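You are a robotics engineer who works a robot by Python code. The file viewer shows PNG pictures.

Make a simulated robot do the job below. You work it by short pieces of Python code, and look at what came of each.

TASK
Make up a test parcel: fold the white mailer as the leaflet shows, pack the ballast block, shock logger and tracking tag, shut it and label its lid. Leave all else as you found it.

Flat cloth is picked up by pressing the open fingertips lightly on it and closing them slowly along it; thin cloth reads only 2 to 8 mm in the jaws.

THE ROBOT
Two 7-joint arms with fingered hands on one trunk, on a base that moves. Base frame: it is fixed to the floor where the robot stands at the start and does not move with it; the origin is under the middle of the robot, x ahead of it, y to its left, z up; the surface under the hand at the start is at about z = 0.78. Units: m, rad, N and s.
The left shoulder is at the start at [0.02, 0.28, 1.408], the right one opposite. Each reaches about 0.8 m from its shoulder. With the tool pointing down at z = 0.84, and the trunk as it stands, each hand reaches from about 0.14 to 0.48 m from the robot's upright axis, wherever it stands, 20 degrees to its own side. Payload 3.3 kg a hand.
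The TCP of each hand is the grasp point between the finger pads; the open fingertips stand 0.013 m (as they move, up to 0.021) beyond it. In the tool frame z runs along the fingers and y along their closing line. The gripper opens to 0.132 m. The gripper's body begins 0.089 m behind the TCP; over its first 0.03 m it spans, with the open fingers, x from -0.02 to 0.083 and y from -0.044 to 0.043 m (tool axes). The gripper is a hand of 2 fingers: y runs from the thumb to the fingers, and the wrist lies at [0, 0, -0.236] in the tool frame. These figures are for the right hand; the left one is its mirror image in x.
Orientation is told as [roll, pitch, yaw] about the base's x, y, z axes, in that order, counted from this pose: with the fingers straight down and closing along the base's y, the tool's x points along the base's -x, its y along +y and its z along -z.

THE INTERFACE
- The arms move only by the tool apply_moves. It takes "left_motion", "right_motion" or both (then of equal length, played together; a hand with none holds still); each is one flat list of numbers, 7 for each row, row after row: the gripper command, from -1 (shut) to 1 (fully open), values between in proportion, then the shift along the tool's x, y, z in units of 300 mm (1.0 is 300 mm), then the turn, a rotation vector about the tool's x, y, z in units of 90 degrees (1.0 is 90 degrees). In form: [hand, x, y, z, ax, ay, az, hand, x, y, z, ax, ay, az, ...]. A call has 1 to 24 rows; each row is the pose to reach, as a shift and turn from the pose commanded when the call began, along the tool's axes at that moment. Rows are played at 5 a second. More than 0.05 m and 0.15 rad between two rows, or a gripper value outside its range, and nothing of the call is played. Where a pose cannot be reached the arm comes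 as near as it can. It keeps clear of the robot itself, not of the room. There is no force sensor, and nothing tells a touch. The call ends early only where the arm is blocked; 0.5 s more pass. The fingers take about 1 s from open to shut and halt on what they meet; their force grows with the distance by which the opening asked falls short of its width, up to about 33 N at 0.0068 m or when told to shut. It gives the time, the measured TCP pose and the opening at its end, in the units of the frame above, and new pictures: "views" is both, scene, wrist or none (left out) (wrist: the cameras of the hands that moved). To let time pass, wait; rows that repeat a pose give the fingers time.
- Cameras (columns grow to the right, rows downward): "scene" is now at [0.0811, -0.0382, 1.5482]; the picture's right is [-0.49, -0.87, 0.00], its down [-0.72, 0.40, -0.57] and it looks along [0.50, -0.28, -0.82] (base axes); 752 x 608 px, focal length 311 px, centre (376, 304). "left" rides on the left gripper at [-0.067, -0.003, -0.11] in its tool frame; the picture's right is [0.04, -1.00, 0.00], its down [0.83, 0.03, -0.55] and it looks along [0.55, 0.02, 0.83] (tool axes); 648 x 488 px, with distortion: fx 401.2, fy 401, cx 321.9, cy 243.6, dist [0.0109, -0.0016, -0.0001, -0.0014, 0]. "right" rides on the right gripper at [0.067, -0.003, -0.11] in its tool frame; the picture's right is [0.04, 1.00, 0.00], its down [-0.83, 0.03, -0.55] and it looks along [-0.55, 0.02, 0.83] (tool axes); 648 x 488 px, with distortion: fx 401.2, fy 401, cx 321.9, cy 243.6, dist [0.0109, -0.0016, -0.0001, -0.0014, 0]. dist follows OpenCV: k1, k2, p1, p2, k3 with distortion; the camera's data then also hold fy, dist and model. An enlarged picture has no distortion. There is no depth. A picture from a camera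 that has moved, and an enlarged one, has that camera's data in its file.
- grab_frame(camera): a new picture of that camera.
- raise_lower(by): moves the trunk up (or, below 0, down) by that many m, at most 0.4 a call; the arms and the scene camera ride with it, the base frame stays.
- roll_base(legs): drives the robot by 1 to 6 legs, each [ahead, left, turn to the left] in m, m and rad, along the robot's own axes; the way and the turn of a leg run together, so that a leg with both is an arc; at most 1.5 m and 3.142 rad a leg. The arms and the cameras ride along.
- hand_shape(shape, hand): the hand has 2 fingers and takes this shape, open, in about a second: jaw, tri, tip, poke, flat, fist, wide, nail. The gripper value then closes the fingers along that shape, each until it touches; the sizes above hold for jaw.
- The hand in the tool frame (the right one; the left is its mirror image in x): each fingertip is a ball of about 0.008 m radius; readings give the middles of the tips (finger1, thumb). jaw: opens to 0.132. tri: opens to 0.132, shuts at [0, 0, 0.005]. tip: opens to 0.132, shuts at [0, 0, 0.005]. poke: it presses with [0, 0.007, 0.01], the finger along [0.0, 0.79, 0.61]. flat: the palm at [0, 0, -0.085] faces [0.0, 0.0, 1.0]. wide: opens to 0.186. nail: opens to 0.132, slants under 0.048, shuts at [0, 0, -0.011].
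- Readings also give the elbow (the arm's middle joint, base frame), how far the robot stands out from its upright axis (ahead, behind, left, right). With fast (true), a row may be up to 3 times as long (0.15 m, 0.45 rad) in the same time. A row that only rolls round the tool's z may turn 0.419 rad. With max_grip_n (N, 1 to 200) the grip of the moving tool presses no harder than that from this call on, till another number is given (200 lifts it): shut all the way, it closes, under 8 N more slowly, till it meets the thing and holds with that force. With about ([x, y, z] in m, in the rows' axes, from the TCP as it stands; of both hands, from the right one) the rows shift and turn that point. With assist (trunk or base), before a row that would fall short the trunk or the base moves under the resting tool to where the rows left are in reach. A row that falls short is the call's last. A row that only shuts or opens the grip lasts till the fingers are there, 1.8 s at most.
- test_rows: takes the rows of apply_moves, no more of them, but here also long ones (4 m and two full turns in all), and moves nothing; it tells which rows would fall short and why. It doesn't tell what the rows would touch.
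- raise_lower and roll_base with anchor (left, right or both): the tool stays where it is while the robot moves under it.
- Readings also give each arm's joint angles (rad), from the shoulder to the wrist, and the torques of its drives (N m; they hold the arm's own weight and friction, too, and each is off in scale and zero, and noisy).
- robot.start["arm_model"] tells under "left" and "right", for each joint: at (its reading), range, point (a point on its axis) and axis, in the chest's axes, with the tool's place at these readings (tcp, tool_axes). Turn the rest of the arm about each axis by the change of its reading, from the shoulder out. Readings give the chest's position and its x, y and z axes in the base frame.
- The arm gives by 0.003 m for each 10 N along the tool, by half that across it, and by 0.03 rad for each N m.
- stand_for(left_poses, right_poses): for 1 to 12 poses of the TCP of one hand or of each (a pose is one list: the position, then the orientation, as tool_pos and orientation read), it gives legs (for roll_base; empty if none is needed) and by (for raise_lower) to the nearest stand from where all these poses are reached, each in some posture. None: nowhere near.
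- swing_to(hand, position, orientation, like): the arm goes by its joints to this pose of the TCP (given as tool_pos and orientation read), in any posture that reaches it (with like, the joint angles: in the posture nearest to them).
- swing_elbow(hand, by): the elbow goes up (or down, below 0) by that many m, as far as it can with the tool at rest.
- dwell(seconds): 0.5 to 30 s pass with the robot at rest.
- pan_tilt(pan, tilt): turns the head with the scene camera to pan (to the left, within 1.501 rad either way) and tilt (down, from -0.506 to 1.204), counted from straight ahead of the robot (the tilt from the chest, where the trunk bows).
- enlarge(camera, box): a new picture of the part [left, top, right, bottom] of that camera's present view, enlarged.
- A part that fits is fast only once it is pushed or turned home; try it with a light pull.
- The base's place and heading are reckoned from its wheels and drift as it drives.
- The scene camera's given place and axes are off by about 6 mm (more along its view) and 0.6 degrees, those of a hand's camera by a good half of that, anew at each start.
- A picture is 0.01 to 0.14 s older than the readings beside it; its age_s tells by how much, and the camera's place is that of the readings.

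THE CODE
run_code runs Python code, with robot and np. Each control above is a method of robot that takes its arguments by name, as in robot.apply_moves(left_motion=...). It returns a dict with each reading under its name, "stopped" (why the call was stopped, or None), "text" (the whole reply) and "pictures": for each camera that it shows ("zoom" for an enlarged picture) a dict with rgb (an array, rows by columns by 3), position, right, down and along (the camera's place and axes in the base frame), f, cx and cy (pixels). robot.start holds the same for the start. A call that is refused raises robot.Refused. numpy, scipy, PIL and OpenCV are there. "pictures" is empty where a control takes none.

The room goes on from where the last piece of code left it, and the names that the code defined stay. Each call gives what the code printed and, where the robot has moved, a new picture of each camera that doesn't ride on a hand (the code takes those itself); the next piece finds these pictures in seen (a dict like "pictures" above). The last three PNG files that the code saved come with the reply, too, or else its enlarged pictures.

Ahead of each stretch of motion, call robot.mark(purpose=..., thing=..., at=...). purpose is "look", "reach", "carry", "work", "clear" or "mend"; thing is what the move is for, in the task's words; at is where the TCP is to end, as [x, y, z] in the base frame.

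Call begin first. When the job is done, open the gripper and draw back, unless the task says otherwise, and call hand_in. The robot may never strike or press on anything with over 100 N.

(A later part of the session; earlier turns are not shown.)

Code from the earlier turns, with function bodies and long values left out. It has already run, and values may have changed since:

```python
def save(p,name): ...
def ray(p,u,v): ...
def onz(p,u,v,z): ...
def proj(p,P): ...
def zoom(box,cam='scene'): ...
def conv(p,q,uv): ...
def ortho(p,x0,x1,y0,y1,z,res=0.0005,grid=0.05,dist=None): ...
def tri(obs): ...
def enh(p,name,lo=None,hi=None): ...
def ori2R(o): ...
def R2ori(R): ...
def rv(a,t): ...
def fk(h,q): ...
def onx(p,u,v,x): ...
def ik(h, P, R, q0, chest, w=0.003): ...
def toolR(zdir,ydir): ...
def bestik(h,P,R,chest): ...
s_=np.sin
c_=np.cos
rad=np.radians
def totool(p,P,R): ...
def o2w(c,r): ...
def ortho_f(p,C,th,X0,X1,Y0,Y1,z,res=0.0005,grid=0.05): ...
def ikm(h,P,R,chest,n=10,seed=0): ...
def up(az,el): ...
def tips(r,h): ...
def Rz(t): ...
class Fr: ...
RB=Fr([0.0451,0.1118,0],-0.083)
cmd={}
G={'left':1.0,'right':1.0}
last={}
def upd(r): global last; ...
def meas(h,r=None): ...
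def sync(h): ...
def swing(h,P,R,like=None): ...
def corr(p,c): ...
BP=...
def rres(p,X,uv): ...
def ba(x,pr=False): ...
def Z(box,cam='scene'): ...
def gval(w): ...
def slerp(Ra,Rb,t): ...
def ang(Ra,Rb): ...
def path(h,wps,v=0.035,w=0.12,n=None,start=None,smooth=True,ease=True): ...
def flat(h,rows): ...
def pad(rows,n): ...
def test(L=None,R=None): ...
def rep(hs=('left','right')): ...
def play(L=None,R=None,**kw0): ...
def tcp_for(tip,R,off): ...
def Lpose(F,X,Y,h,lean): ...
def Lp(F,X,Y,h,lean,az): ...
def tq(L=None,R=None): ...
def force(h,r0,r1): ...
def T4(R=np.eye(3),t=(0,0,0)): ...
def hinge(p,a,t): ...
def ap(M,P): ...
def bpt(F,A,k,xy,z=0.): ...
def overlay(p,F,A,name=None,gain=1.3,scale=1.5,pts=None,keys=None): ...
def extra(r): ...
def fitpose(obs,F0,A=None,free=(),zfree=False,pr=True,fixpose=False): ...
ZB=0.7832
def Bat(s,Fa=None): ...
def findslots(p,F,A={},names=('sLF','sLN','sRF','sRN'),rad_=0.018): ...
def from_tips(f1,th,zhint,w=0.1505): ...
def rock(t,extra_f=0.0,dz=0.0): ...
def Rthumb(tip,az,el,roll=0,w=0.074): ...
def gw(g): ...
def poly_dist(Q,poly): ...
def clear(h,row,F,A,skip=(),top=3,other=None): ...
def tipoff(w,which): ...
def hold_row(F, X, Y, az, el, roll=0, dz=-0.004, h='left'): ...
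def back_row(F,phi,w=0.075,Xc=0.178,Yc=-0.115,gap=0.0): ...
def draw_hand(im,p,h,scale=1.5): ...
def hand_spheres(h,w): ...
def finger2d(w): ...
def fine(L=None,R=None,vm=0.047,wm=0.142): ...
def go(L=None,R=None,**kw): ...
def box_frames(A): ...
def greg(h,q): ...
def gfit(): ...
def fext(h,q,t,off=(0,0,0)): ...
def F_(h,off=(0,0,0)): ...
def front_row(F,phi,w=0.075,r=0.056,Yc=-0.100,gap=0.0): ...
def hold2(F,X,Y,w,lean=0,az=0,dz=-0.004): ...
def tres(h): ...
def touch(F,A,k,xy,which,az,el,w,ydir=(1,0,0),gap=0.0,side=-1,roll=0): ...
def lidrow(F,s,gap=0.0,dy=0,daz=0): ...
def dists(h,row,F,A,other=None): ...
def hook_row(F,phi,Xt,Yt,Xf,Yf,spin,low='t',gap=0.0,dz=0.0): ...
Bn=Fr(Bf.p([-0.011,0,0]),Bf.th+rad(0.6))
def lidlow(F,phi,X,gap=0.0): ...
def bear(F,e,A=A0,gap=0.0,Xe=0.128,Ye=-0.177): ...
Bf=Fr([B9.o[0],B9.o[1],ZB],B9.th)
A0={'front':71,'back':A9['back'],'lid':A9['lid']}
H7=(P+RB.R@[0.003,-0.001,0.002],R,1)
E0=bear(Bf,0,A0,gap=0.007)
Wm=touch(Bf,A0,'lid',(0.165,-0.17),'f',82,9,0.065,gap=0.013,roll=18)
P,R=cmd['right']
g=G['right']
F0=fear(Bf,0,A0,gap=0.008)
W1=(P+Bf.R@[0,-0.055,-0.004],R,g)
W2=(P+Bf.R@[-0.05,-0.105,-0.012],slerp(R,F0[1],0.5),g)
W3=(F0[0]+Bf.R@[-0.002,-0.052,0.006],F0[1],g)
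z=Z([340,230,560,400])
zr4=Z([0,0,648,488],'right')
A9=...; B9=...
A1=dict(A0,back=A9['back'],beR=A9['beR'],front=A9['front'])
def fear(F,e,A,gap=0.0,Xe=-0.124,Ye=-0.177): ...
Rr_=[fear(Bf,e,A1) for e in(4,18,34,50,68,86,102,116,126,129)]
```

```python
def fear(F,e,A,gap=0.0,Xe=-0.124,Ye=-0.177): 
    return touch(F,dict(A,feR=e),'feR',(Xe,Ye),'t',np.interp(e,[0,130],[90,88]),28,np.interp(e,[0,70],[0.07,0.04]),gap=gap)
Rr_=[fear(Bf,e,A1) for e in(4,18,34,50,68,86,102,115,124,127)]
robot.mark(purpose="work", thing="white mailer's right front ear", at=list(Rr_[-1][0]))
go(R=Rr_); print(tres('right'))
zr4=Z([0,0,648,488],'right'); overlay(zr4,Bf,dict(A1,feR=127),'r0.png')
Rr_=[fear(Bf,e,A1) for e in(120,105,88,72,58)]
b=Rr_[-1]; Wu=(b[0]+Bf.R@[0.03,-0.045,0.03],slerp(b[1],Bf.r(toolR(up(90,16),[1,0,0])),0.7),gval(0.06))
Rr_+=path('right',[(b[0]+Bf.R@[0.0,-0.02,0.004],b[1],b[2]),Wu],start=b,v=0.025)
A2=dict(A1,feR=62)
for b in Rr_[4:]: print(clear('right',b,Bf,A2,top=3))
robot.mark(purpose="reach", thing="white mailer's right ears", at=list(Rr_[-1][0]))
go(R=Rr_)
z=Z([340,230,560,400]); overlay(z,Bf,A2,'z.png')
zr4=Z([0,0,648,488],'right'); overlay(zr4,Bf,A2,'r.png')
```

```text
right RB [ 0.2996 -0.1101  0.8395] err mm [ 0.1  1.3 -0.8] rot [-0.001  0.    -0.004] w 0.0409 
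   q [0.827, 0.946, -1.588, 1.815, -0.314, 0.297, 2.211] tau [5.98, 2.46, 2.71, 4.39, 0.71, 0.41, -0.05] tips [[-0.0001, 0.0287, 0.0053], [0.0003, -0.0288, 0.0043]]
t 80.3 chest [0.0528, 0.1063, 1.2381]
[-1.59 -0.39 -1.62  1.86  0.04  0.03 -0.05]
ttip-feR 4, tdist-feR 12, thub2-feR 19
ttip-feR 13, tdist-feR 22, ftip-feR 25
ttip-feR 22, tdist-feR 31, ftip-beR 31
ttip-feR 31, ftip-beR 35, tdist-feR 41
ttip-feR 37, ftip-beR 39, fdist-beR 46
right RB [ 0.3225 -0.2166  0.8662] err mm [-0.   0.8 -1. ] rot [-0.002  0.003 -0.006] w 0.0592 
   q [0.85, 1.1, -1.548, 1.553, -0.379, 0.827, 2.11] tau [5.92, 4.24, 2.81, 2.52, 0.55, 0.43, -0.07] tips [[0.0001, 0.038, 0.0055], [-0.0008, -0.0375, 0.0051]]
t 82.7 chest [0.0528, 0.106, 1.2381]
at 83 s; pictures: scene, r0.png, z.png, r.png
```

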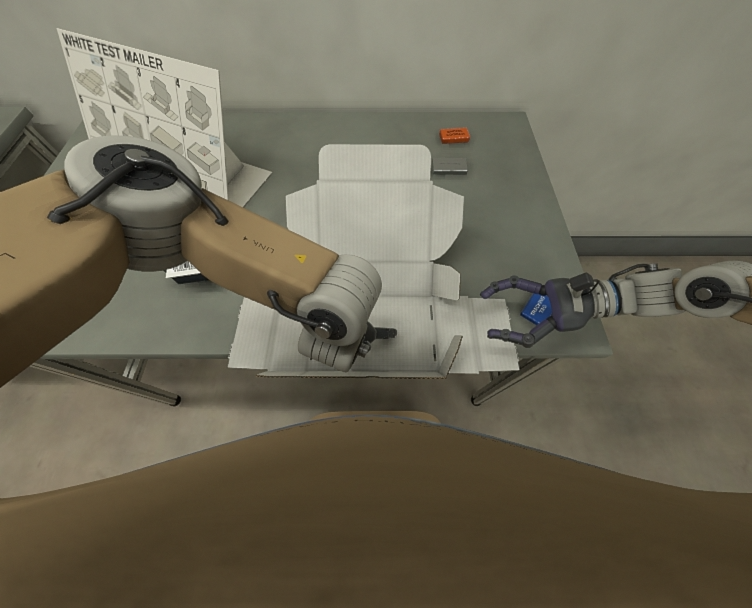

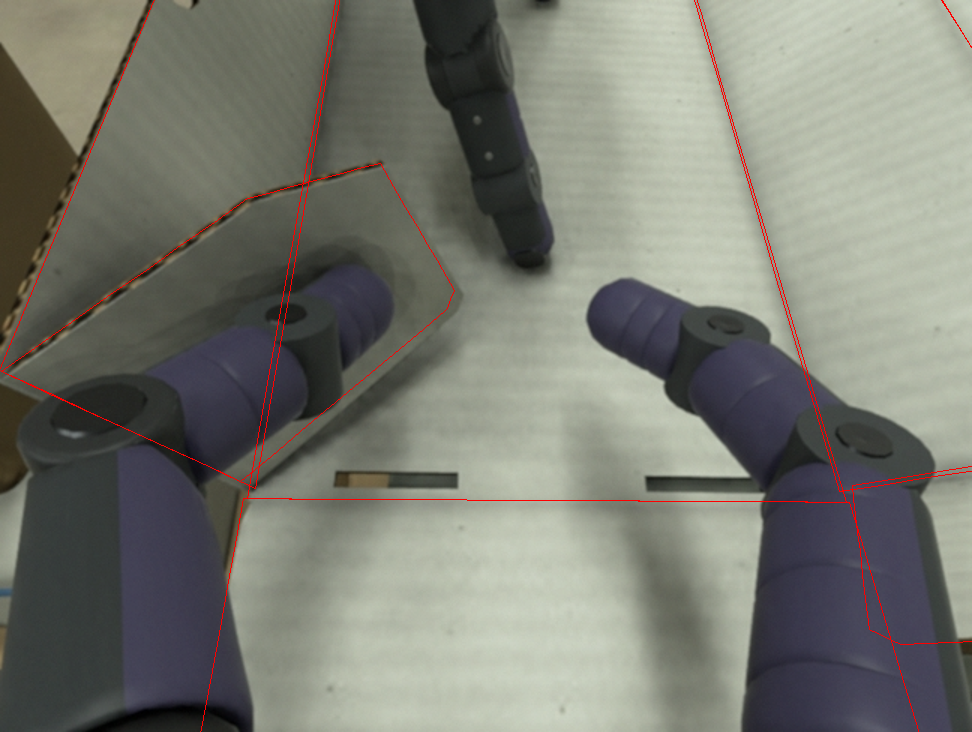

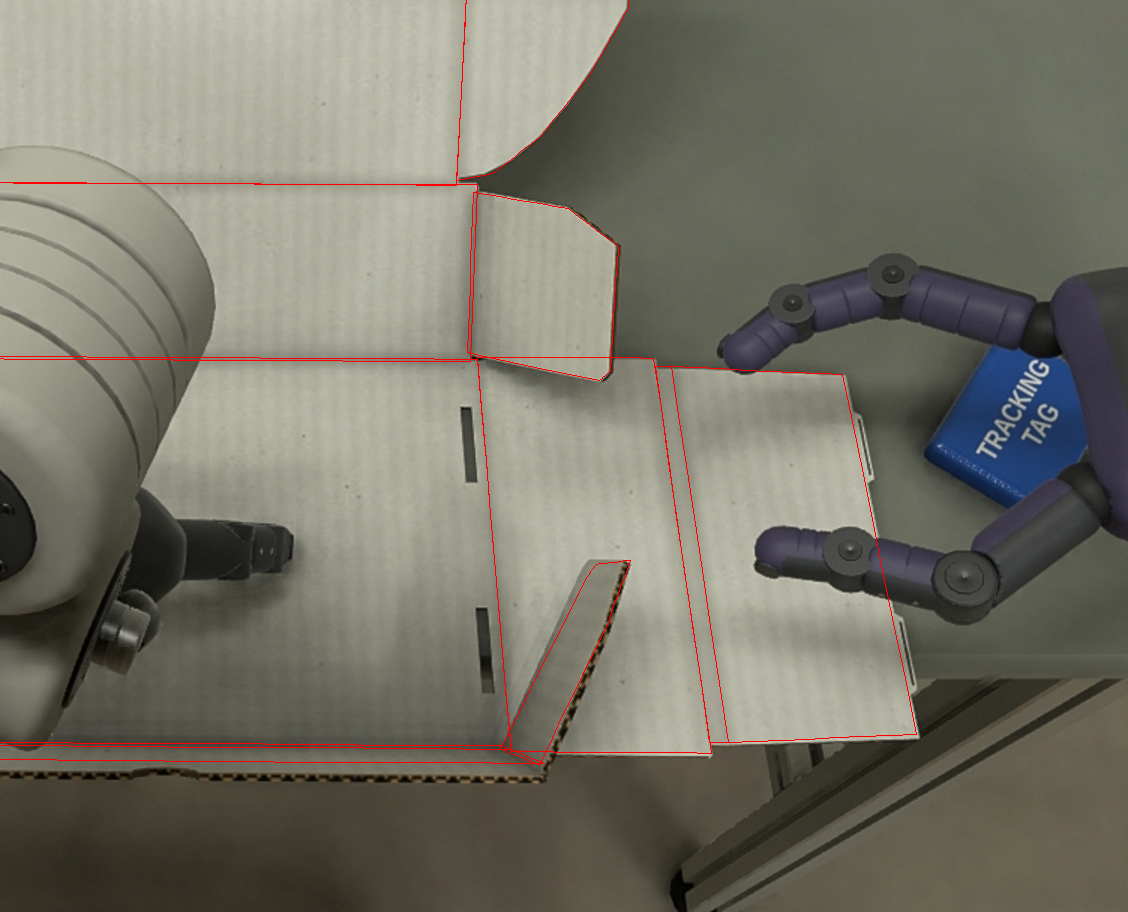

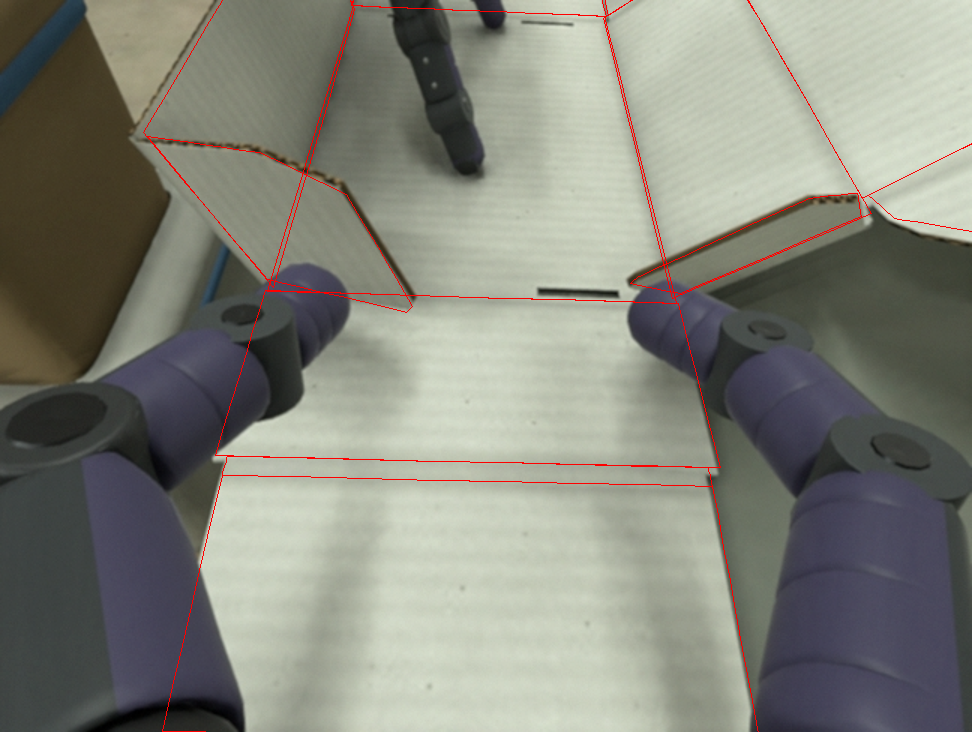

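```python
B9,A9=fitpose([(z,'beR',(0.137,-0.2),(617,246),1.5),(z,'beR',(0.149,-0.175),(570,208),1.5),(z,'back',(0.155,-0.1235),(478,185),1.5),(z,'feR',(-0.137,-0.2),(626,561),1.5),(z,'front',(-0.154,-0.1235),(541,775),1.5),(z,'front',(-0.154,-0.0105),(196,771),1.5),
 (zr4,'feR',(-0.137,-0.2),(346,181),1.5),(zr4,'front',(-0.154,-0.1235),(141,134),1.5),(zr4,'beR',(0.137,-0.2),(812,196),1.5),(zr4,'beR',(0.09,-0.2),(630,276),1.5)],Bf,A2,free=('back','beR','front','feR'),fixpose=True)
A2=dict(A2,**{k:A9[k] for k in('back','beR','front','feR')})
zt=totool(z,*meas('right'))
for n,uv,xx in[('f hub2',(791,302),0.012),('f hub1',(892,274),0.013),('t hub2',(849,551),0.012),('t hub1',(964,577),0.013),('f ball',(745,353),0),('t ball',(776,548),0)]: print(n,onx(zt,uv[0]/1.5,uv[1]/1.5,xx))
print(finger2d(0.06))
```

```text
pose RB [ 0.3226 -0.0073  0.7832] th deg -0.79 {'back': np.float64(39.3), 'beR': np.float64(55.9), 'front': np.float64(68.6), 'feR': np.float64(64.4)} res mm [0.5 0.8 0.2 0.7 1.8 0.9 1.1 1.3 1.2 2.3]
f hub2 [ 0.012   0.0486 -0.0137]
f hub1 [ 0.013   0.053  -0.0474]
t hub2 [ 0.012  -0.0459 -0.0174]
t hub1 [ 0.013  -0.0588 -0.049 ]
f ball [0.     0.0374 0.0038]
t ball [ 0.     -0.0376  0.0041]
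(array([ 0.03  , -0.0895]), array([ 0.056 , -0.0468]), array([ 0.0447, -0.0158]), array([0.0375, 0.005 ]))
at 83 s; pictures: none, as the robot has not moved
```

```python
def finger2d(w):
    yb=w/2+0.0075; a3=rad(np.interp(w,[0,0.06,0.075,0.132],[-38,-25,-18,11]))
    ball=np.array([yb,0.005]); h2=ball-0.022*np.array([s_(a3),c_(a3)]); b=np.array([0.03,-0.0895])
    dv=h2-b; D=min(np.linalg.norm(dv),0.0829); a=np.arctan2(dv[0],dv[1])+np.arccos((0.05**2+D*D-0.033**2)/(2*0.05*D))
    return b,b+0.05*np.array([s_(a),c_(a)]),h2,ball
def midlink(w,which):
    b,h1,h2,ball=finger2d(w); m=(h1+h2)/2; d=(h2-h1)/np.linalg.norm(h2-h1); sg=1 if which=='f' else -1
    return np.array([0,sg*m[0],m[1]]),np.array([0,sg*d[0],d[1]])
for w in(0.02,0.035,0.05,0.075,0.1): print(w,midlink(w,'f'))
def ear_edge(F,A,k,l):
    sx=1 if k[0]=='b' else -1; sy=1 if k[-1]=='L' else -1
    f=lambda l:bpt(F,A,k,(sx*(0.152-0.003*l/0.0515),sy*(0.1235+l)),-0.0015)
    e=f(l+0.001)-f(l); return f(l),e/np.linalg.norm(e)
def catch_row(F,A,w,az,rho,l=0.04,gap=0.0,el=3):
    R=F.r(toolR(up(az,el),[1,0,0])@rv([0,0,1],rad(rho)))
    c,e=ear_edge(F,A,'beR',l); m,d=midlink(w,'f'); n=np.cross(e,R@d); n/=np.linalg.norm(n); n*=np.sign(n[2])
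    return (c+n*(0.0095+gap)-R@m,R,gval(w))
def st1(u): return dict(A2,back=39.3+(90-39.3)*u,beR=56+22*u)
def c1(u,gap=0.): return catch_row(Bf,st1(u),0.095,77+13*u,np.interp(u,[0,0.5,1],[14,8,11]),gap=gap)
for u in(0,0.2,0.4,0.6,0.8,1): 
    row=c1(u); print(u,RB.inv(row[0]),Bf.inv(row[0]+row[1]@midlink(0.095,'t')[0]),clear('right',row,Bf,st1(u),skip=('fmid',),other=H7,top=4))
C0=c1(0,gap=0.007); Cw=(C0[0]-C0[1][:,2]*0.075+[0,0,0.002],C0[1],C0[2])
Rr_=path('right',[Cw,C0],v=0.025)
for b in Rr_: print(clear('right',b,Bf,A2,other=H7,top=3))
print(tq(R=Rr_+[c1(u) for u in(0,0.3,0.6,1)]))
```

```text
0.02 (array([ 0.    ,  0.0378, -0.0277]), array([ 0.    , -0.4898,  0.8719]))
0.035 (array([ 0.    ,  0.0432, -0.0289]), array([ 0.    , -0.4282,  0.9037]))
0.05 (array([ 0.    ,  0.0482, -0.0301]), array([ 0.    , -0.3433,  0.9392]))
0.075 (array([ 0.    ,  0.055 , -0.0321]), array([ 0.    , -0.1969,  0.9804]))
0.1 (array([ 0.    ,  0.06  , -0.0334]), array([ 0.    , -0.03  ,  0.9995]))
0 [ 0.3934 -0.1091  0.8681] [ 0.0088 -0.1195  0.1002] fhub1-beR 2, fhub2-beR 4, fprox-beR 4, fdist-beR 13
0.2 [ 0.3757 -0.1079  0.8728] [-0.0085 -0.1215  0.1026] fhub1-beR 2, fhub2-beR 4, fprox-beR 6, fdist-beR 14
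0.4 [ 0.3572 -0.1069  0.8742] [-0.0264 -0.1237  0.1017] fhub1-beR 3, fhub2-beR 5, fprox-beR 8, fdist-beR 16
0.6 [ 0.339  -0.1061  0.8741] [-0.0435 -0.1259  0.1012] fhub1-beR 4, fhub2-beR 6, fprox-beR 11, thub1-feR 14
0.8 [ 0.3217 -0.1053  0.8727] [-0.0593 -0.1281  0.1011] fhub1-beR 5, fhub2-beR 7, thub1-feR 10, fprox-beR 13
1 [ 0.3055 -0.1047  0.8684] [-0.0739 -0.1303  0.0982] fhub1-beR 5, fhub2-beR 7, thub1-feR 10, tprox-feR 11
ftip-beR 32, ttip-feR 35, fdist-beR 40
ftip-beR 22, ttip-feR 30, fdist-beR 31
ftip-beR 14, fdist-beR 25, ttip-feR 33
ftip-beR 15, fdist-beR 24, fhub2-beR 31
ftip-beR 9, fdist-beR 16, fhub2-beR 23
fdist-beR 6, ftip-beR 6, fhub2-beR 8
fhub2-beR 5, fmid-beR 5, fdist-beR 11
fmid-beR 6, fhub1-beR 6, fprox-beR 8
every row is in reach
at 83 s; pictures: scene
```

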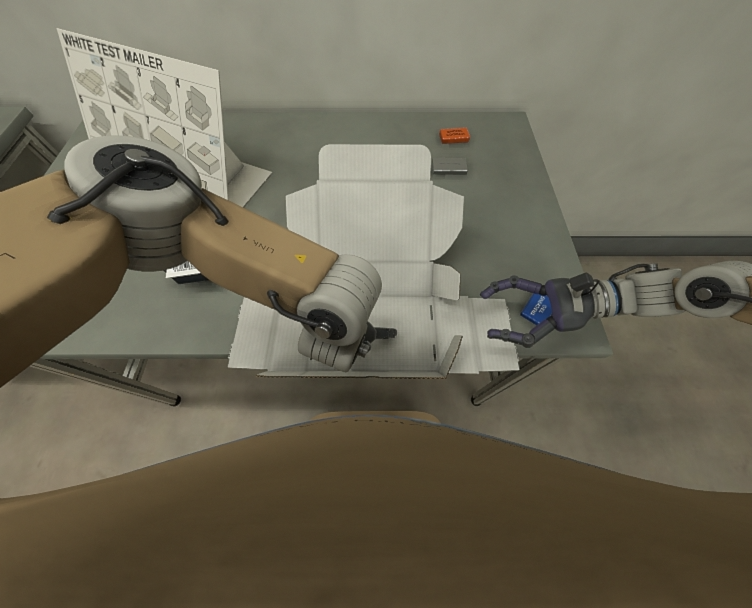

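```python
def c1(u,gap=0.): return catch_row(Bf,st1(u),0.095,80+10*u,np.interp(u,[0,0.5,1],[14,8,10]),gap=gap)
C0=c1(0,gap=0.008); Cw=(C0[0]-C0[1][:,2]*0.075+[0,0,0.002],C0[1],C0[2])
Rr_=path('right',[Cw,C0],v=0.025)+[c1(u) for u in(0,0.08,0.18,0.28,0.38,0.45)]
robot.mark(purpose="work", thing="white mailer's back wall", at=list(c1(1)[0]))
go(R=Rr_); print(tres('right'),F_('right'),F_('left'))
z=Z([340,200,560,380]); overlay(z,Bf,st1(0.45),'z.png')
zr4=Z([0,0,648,488],'right'); overlay(zr4,Bf,st1(0.45),'r.png')
```

```text
right RB [ 0.3519 -0.1071  0.8725] err mm [ 0.5  1.  -1.6] rot [ 0.003 -0.004 -0.003] w 0.0952 
   q [0.614, 0.792, -1.375, 1.407, -0.126, 0.846, 2.344] tau [6.21, 2.53, 1.79, 3.4, 0.17, 0.45, 0.01] tips [[0.0, 0.0563, 0.0064], [0.0, -0.0559, 0.0045]]
t 86.0 chest [0.052, 0.1078, 1.2369]
[-1.8  -0.75 -2.29  0.97 -0.47  0.01  0.01] [-2.4  2.6 -2. ] [-1.5  1.5 -9.1]
at 86 s; pictures: scene, z.png, r.png
```

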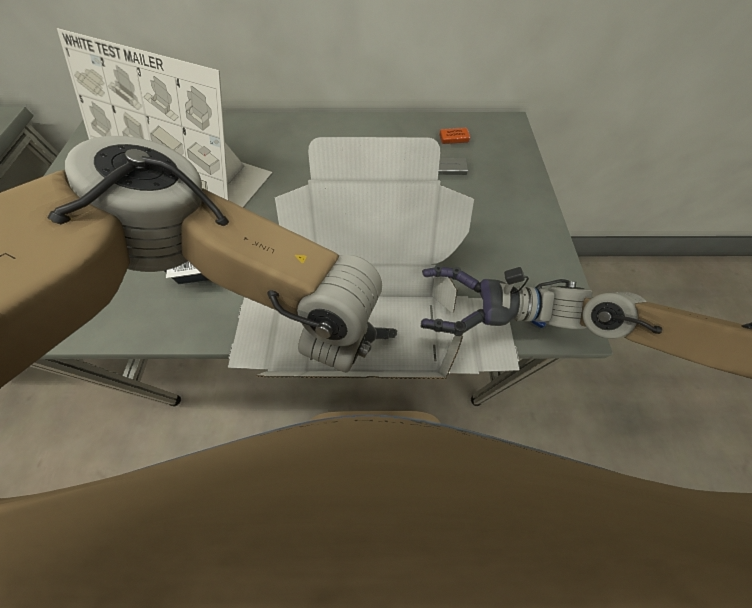

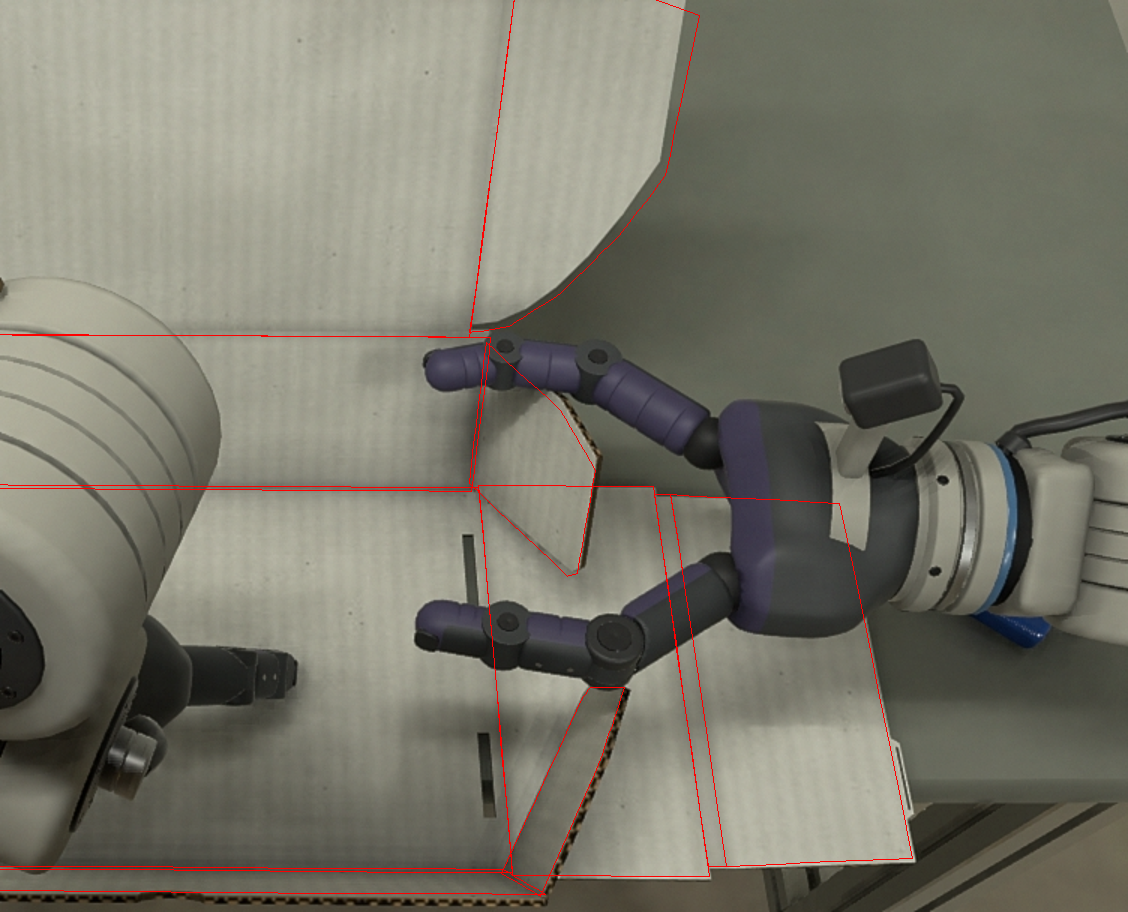

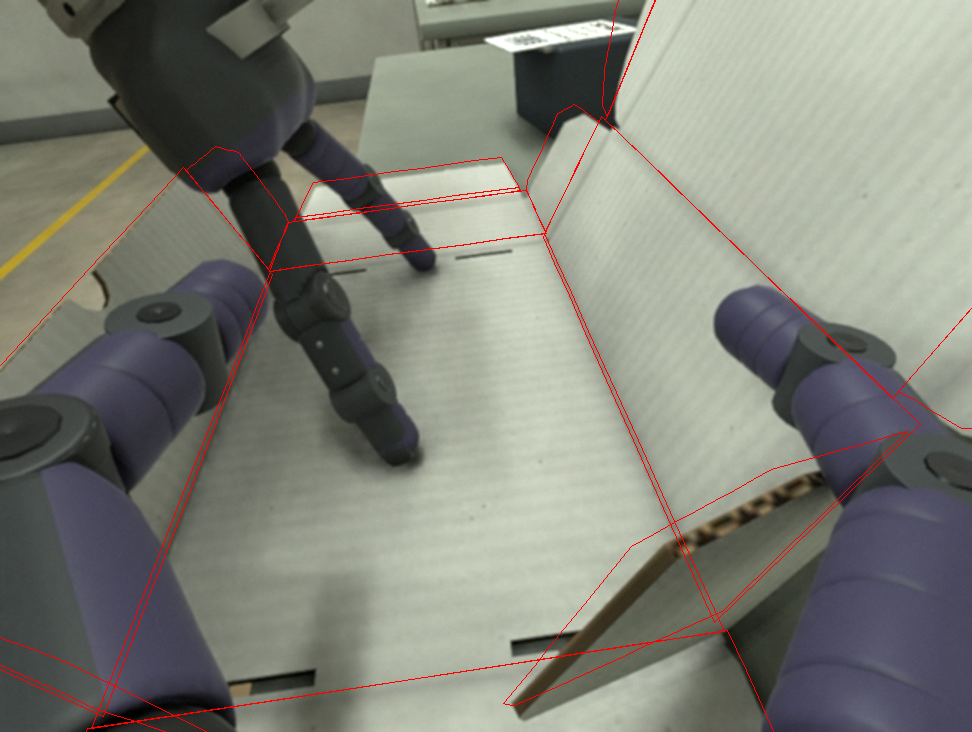

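```python
def two_row(F,A,lb,lf,gb=0.,gf=0.,el=3,Ym=None):
    cb,eb=ear_edge(F,A,'beR',lb); cf,ef=ear_edge(F,A,'feR',lf); w=0.06
    for it in range(6):
        db=F.R@(toolR(up(90,el),[1,0,0])@midlink(w,'f')[1]); df=F.R@(toolR(up(90,el),[1,0,0])@midlink(w,'t')[1])
        nb=np.cross(eb,db); nb*=np.sign(nb[2])/np.linalg.norm(nb); nf=np.cross(ef,df); nf*=np.sign(nf[2])/np.linalg.norm(nf)
        a=F.inv(cb+nb*(0.0095+gb)); b=F.inv(cf+nf*(0.0095+gf)); ym=(a[1]+b[1])/2 if Ym is None else Ym; a[1]=b[1]=ym
        half=np.linalg.norm(a-b)/2; ws=np.linspace(0,0.132,67); w=float(np.interp(half,[midlink(x,'f')[0][1] for x in ws],ws))
    R=F.r(toolR(up(90,el),a-b)); m=midlink(w,'f')[0]
    return (F.p((a+b)/2)-R@[0,0,m[2]],R,gval(w))
Rr_=[c1(u) for u in(0.55,0.66,0.77,0.88,0.97,1.0)]
def st2(u): return dict(A2,back=90+1.5*u,beR=78,front=68.6+(91.5-68.6)*u,feR=64.4+12*u)
S2=[two_row(Bf,st2(0),0.04,0.034,gf=0.004),two_row(Bf,st2(0),0.04,0.034,gb=-0.0005,gf=-0.001)]+[two_row(Bf,st2(u),0.04,0.034+0.008*u,gb=-0.001,gf=-0.001) for u in(0.15,0.35,0.55,0.75,0.9,1)]
for b,u in zip(S2,(0,0,0.15,0.35,0.55,0.75,0.9,1)): print(Bf.inv(b[0]),round(gw(b[2]),4),clear('right',b,Bf,st2(u),skip=('fmid','tmid'),other=H7,top=3),'|',clear('left',H7,Bf,st2(u),skip=('ttip','ftip','tdist','fdist','thub2','fhub2'),top=2))
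go(R=Rr_+S2[:2]); print(tres('right'),F_('right'),F_('left'))
z=Z([340,220,560,400]); overlay(z,Bf,st2(0),'z.png')
zr4=Z([0,0,648,488],'right'); overlay(zr4,Bf,st2(0),'r.png')
zl4=Z([0,0,648,488],'left'); overlay(zl4,Bf,st2(0),'l.png')
```

```text
[-0.0201 -0.1014  0.079 ] 0.1171 thub1-feR 3, fhub2-beR 3, tprox-feR 7 | fmid-base 23, tmid-base 23
[-0.0192 -0.1012  0.0764] 0.1098 thub1-feR 0, fhub2-beR 3, tprox-feR 6 | fmid-base 23, tmid-base 23
[-0.0161 -0.1013  0.0762] 0.0898 thub1-feR 2, fhub2-beR 4, fhub1-beR 7 | fmid-base 23, tmid-base 23
[-0.012  -0.1023  0.0759] 0.0693 thub1-feR 3, fhub2-beR 4, fhub1-beR 7 | fmid-base 23, tmid-base 23
[-0.0079 -0.1032  0.0752] 0.0532 thub1-feR 3, fhub2-beR 5, fhub1-beR 6 | fmid-base 23, tmid-base 23
[-0.0039 -0.1039  0.074 ] 0.0397 thub1-feR 3, fhub2-beR 5, fhub1-beR 5 | fmid-base 23, tmid-base 23
[-0.001  -0.1043  0.0729] 0.0305 thub1-feR 3, fhub1-beR 5, fhub2-beR 5 | fmid-base 23, tmid-base 23
[ 0.0008 -0.1045  0.072 ] 0.0247 thub1-feR 3, fhub1-beR 5, fhub2-beR 5 | fmid-base 23, tmid-base 23
right RB [ 0.3019 -0.1077  0.8594] err mm [-0.1  0.4 -0.2] rot [-0.003 -0.001 -0.005] w 0.1141 
   q [0.609, 0.822, -1.461, 1.447, -0.152, 0.887, 2.166] tau [5.25, 3.52, 1.32, 2.67, -0.08, -0.08, 0.07] tips [[0.0001, 0.0647, 0.0058], [-0.0003, -0.0617, 0.0048]]
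t 88.2 chest [0.0516, 0.1078, 1.2369]
[-2.15  0.11 -2.48  0.27 -0.64 -0.54  0.07] [-2.1  2.1 -4.1] [-1.4  0.4 -8.9]
at 90 s; pictures: scene, z.png, r.png, l.png
```

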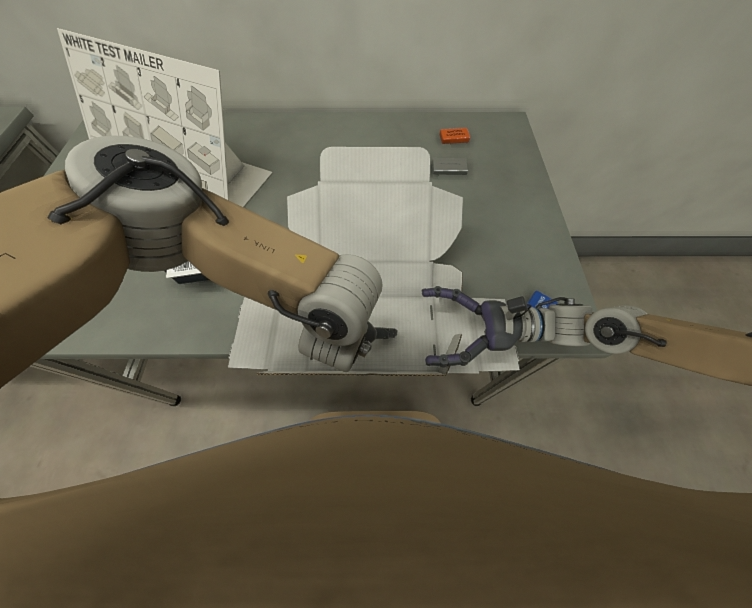

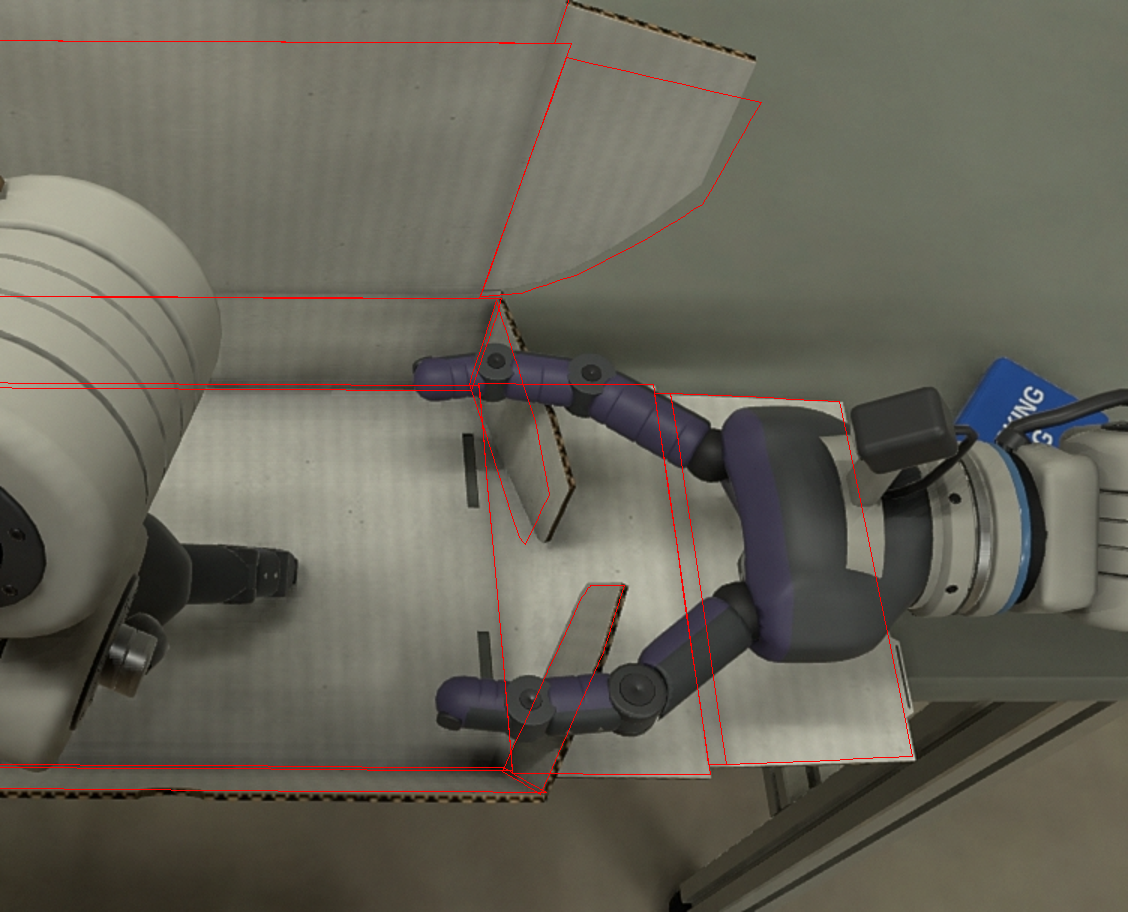

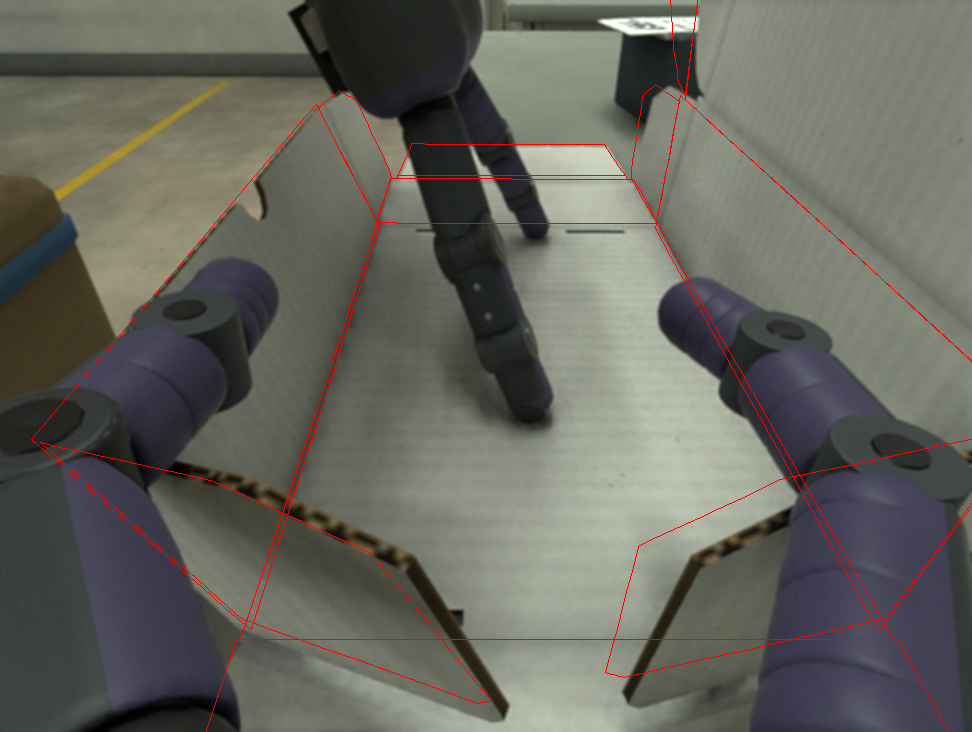

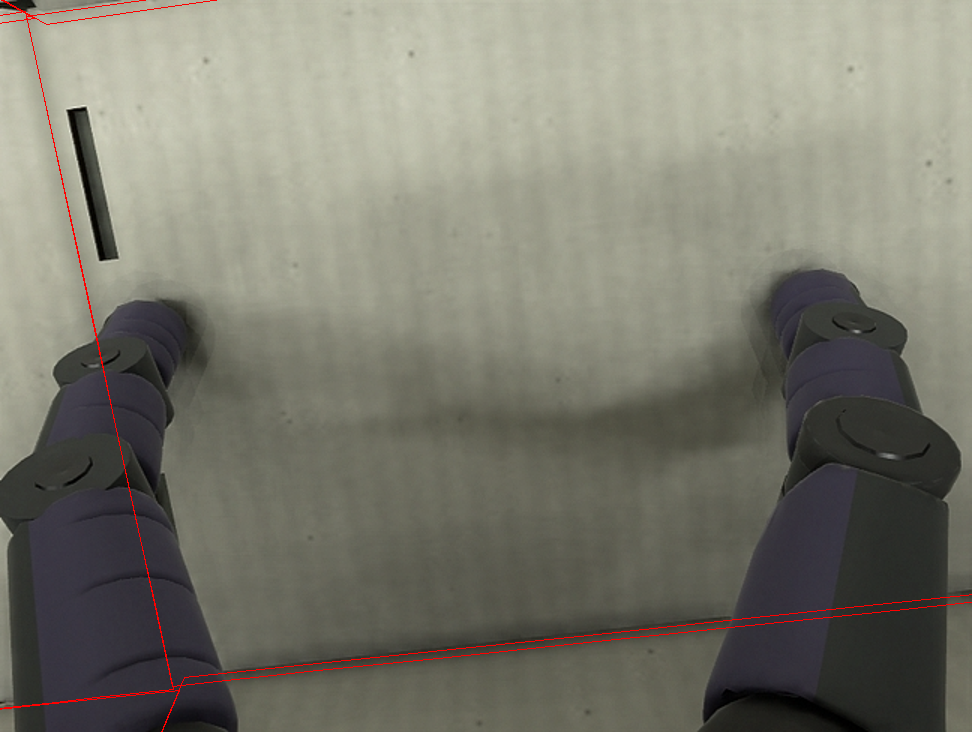

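```python
z_up=z; zr_up=zr4
obs=[(z,'beR',(0.137,-0.2),(572,487),1.5),(z,'beR',(0.09,-0.2),(549,540),1.5),(z,'back',(0.155,-0.1235),(501,292),1.5),(z,'dustR',BP['dR'],(755,62),1.5),(zr4,'beR',(0.137,-0.2),(695,555),1.5),(zr4,'beR',(0.09,-0.2),(623,695),1.5),(z,'feR',(-0.137,-0.2),(625,585),1.5),(zr4,'feR',(-0.137,-0.2),(411,556),1.5),(z,'front',(-0.154,-0.1235),(543,794),1.5),(z,'base',BP['p4'],(914,760),1.5)]
_,Au=fitpose(obs,Bf,st2(0),free=('back','beR','front','feR','lid'),fixpose=True)
P,R=meas('right'); m=midlink(last['right_width'],'f')[0]
print('finger mid in ear coords',ap(np.linalg.inv(box_frames(Au)['beR']),Bf.inv(P+R@m)))
print('thumb mid in ear coords',ap(np.linalg.inv(box_frames(Au)['feR']),Bf.inv(P+R@midlink(last['right_width'],'t')[0])))
z=Z([340,200,560,380]); overlay(z,Bf,dict(A2,back=35),'z.png')
zr4=Z([0,0,648,488],'right'); overlay(zr4,Bf,dict(A2,back=35),'r.png')
```

```text
pose RB [ 0.3226 -0.0073  0.7832] th deg -0.79 {'back': np.float64(87.0), 'beR': np.float64(72.4), 'front': np.float64(70.0), 'feR': np.float64(64.7), 'lid': np.float64(2.3)} res mm [3.  2.3 0.5 0.4 3.5 0.7 1.7 3.3 2.4 1.3]
finger mid in ear coords [ 0.1564 -0.1683  0.0011]
thumb mid in ear coords [-0.1594 -0.1536  0.0016]
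at 90 s; pictures: z.png, r.png
```

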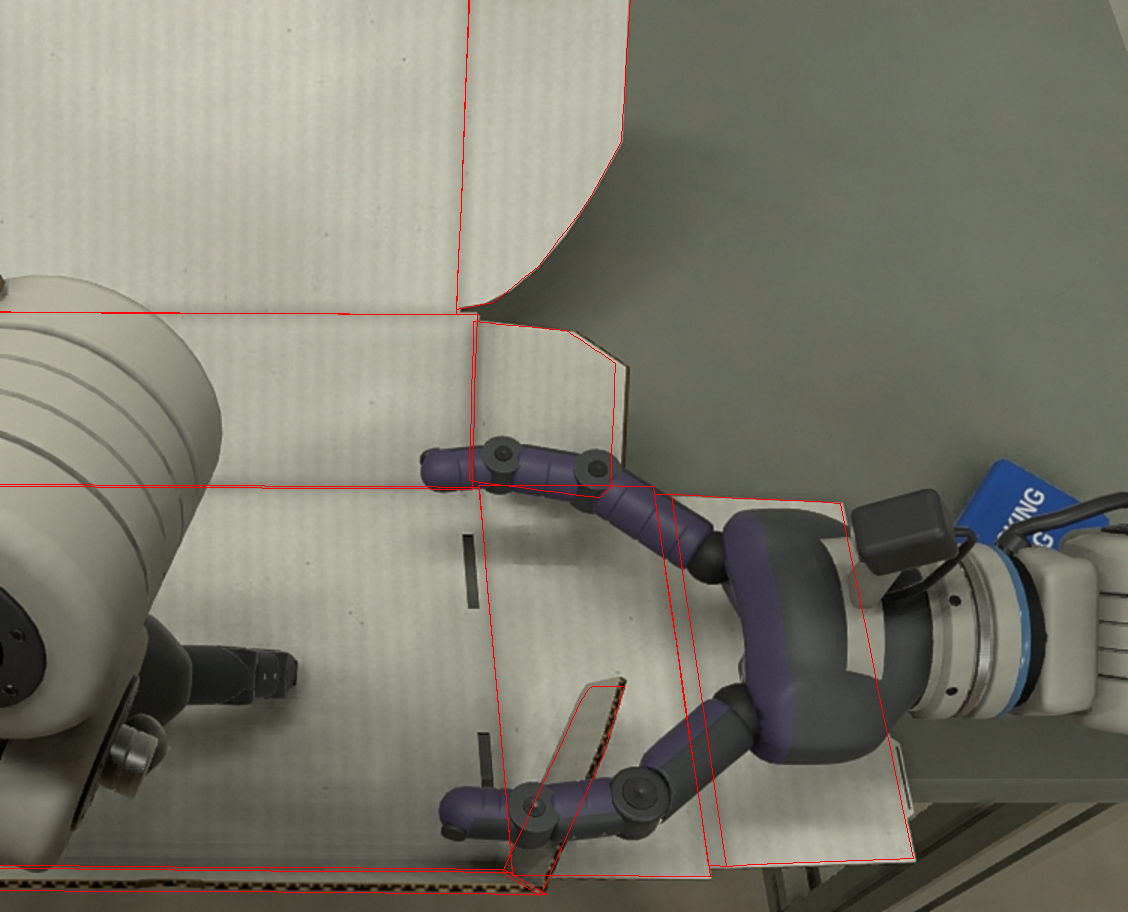

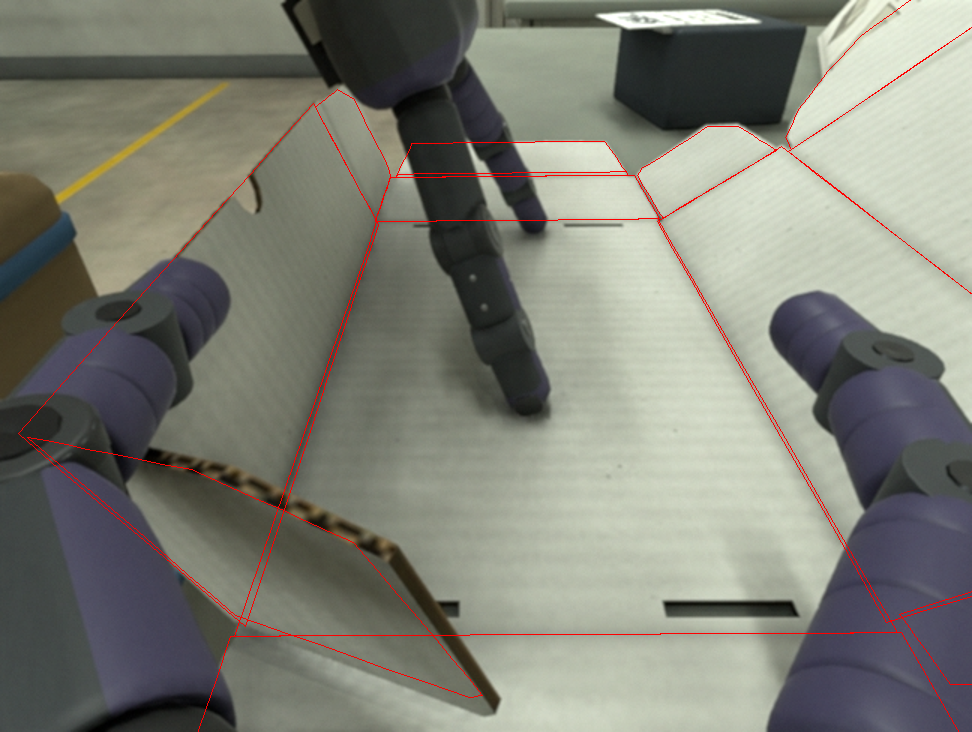

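```python
import inspect
print(A2)
p=robot.grab_frame(camera='scene')
print(p['text'][:3000])
```

```text
{'front': np.float64(68.63157133796642), 'back': np.float64(39.257816591788725), 'lid': np.float64(4.384749964839809), 'beR': np.float64(55.85899788301565), 'feR': np.float64(64.39167525986767)}
taken
at 90 s; pictures: none, as the robot has not moved
```

```python
A3=dict(A2); A3.update(back=35,lid=3,beR=52,front=71,feR=65)
pz=Z([60,100,660,580])
overlay(pz,Bf,A3,'ov.png')
pr=robot.grab_frame(camera='right')['pictures']['right']; pl=robot.grab_frame(camera='left')['pictures']['left']
save(pr['rgb'],'r.png') if False else None
```

```text
at 90 s; pictures: ov.png
```

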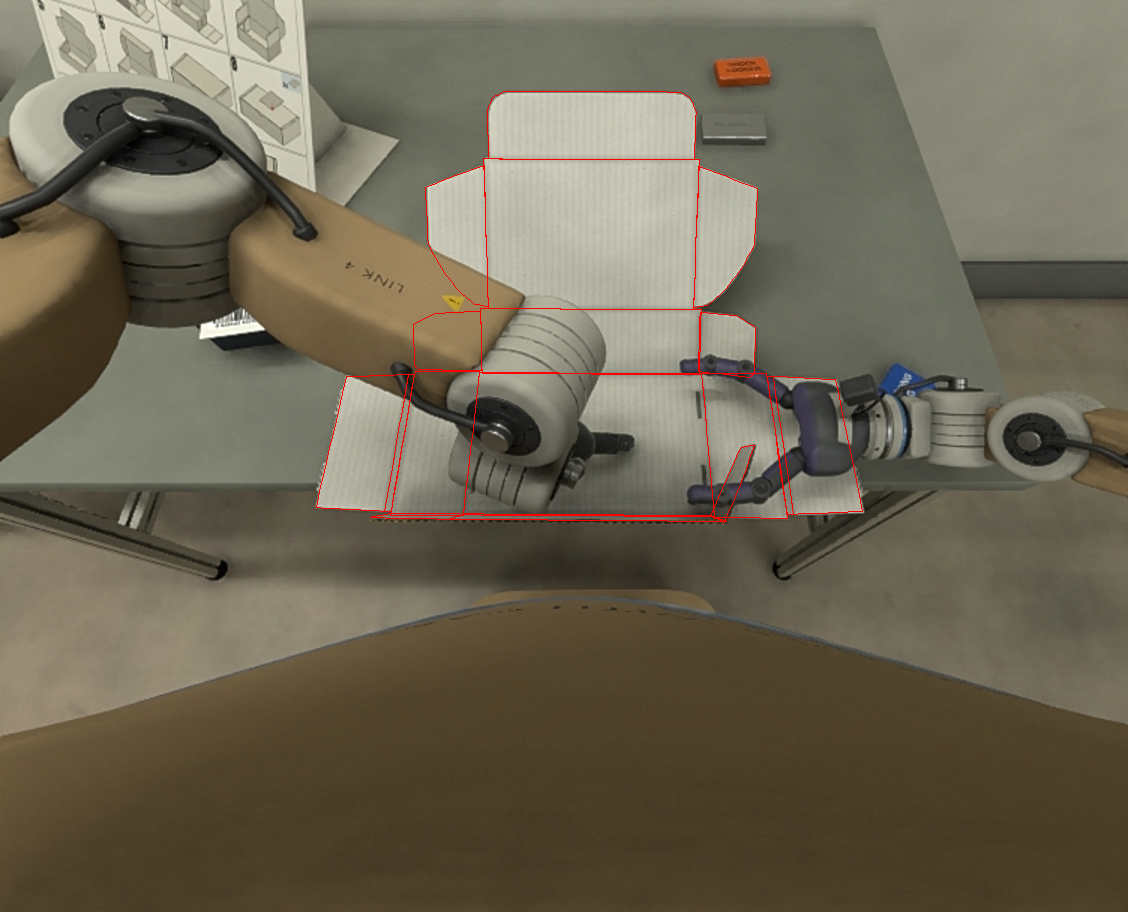

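```python
pr=Z([0,0,648,488],'right'); pl=Z([0,0,648,488],'left')
overlay(pr,Bf,A3,'r.png'); overlay(pl,Bf,A3,'l.png')
p2=Z([380,260,560,400]); overlay(p2,Bf,A3,'s.png')
print(last['text'][:2500])
```

```text
time: 88.2
left_tool_pos: [0.3682, 0.1137, 0.7953]
left_orientation: [0.0, -0.439, -0.181]
left_width: 0.1316
left_shape: jaw
left_fingertips: [[0.0, 0.0741, 0.0052], [0.0, -0.0735, 0.0057]]
left_joint angles: [1.325, -0.183, -2.028, 1.723, -1.337, -0.742, -1.267]
left_joint torques: [6.91, -1.55, 2.08, 1.52, 0.31, 0.99, 0.01]
left_elbow: [0.3583, 0.2905, 1.1534]
right_tool_pos: [0.337, -0.0206, 0.8594]
right_orientation: [-0.707, 1.498, -2.381]
right_width: 0.1141
right_shape: jaw
right_fingertips: [[0.0001, 0.0647, 0.0058], [-0.0003, -0.0617, 0.0048]]
right_joint angles: [0.609, 0.822, -1.461, 1.447, -0.152, 0.887, 2.166]
right_joint torques: [5.25, 3.52, 1.32, 2.67, -0.08, -0.08, 0.07]
right_elbow: [0.1554, -0.3757, 1.057]
right joints allow a turn about the tool's z of: [1.571, -5.934]
trunk travel left (down, up): [-0.52, 0.241]
robot x, y, heading: [0.0451, 0.1118, -0.083]
stands out: [0.378, 0.3, 0.338, 0.542]
chest position: [0.0516, 0.1078, 1.2369]
chest axes: [[0.9965, -0.0812, -0.0181], [0.0812, 0.9967, 0.0018], [0.0179, -0.0033, 0.9998]]
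head pan, tilt: [0.002, 1.098]
at 90 s; pictures: r.png, l.png, s.png
```

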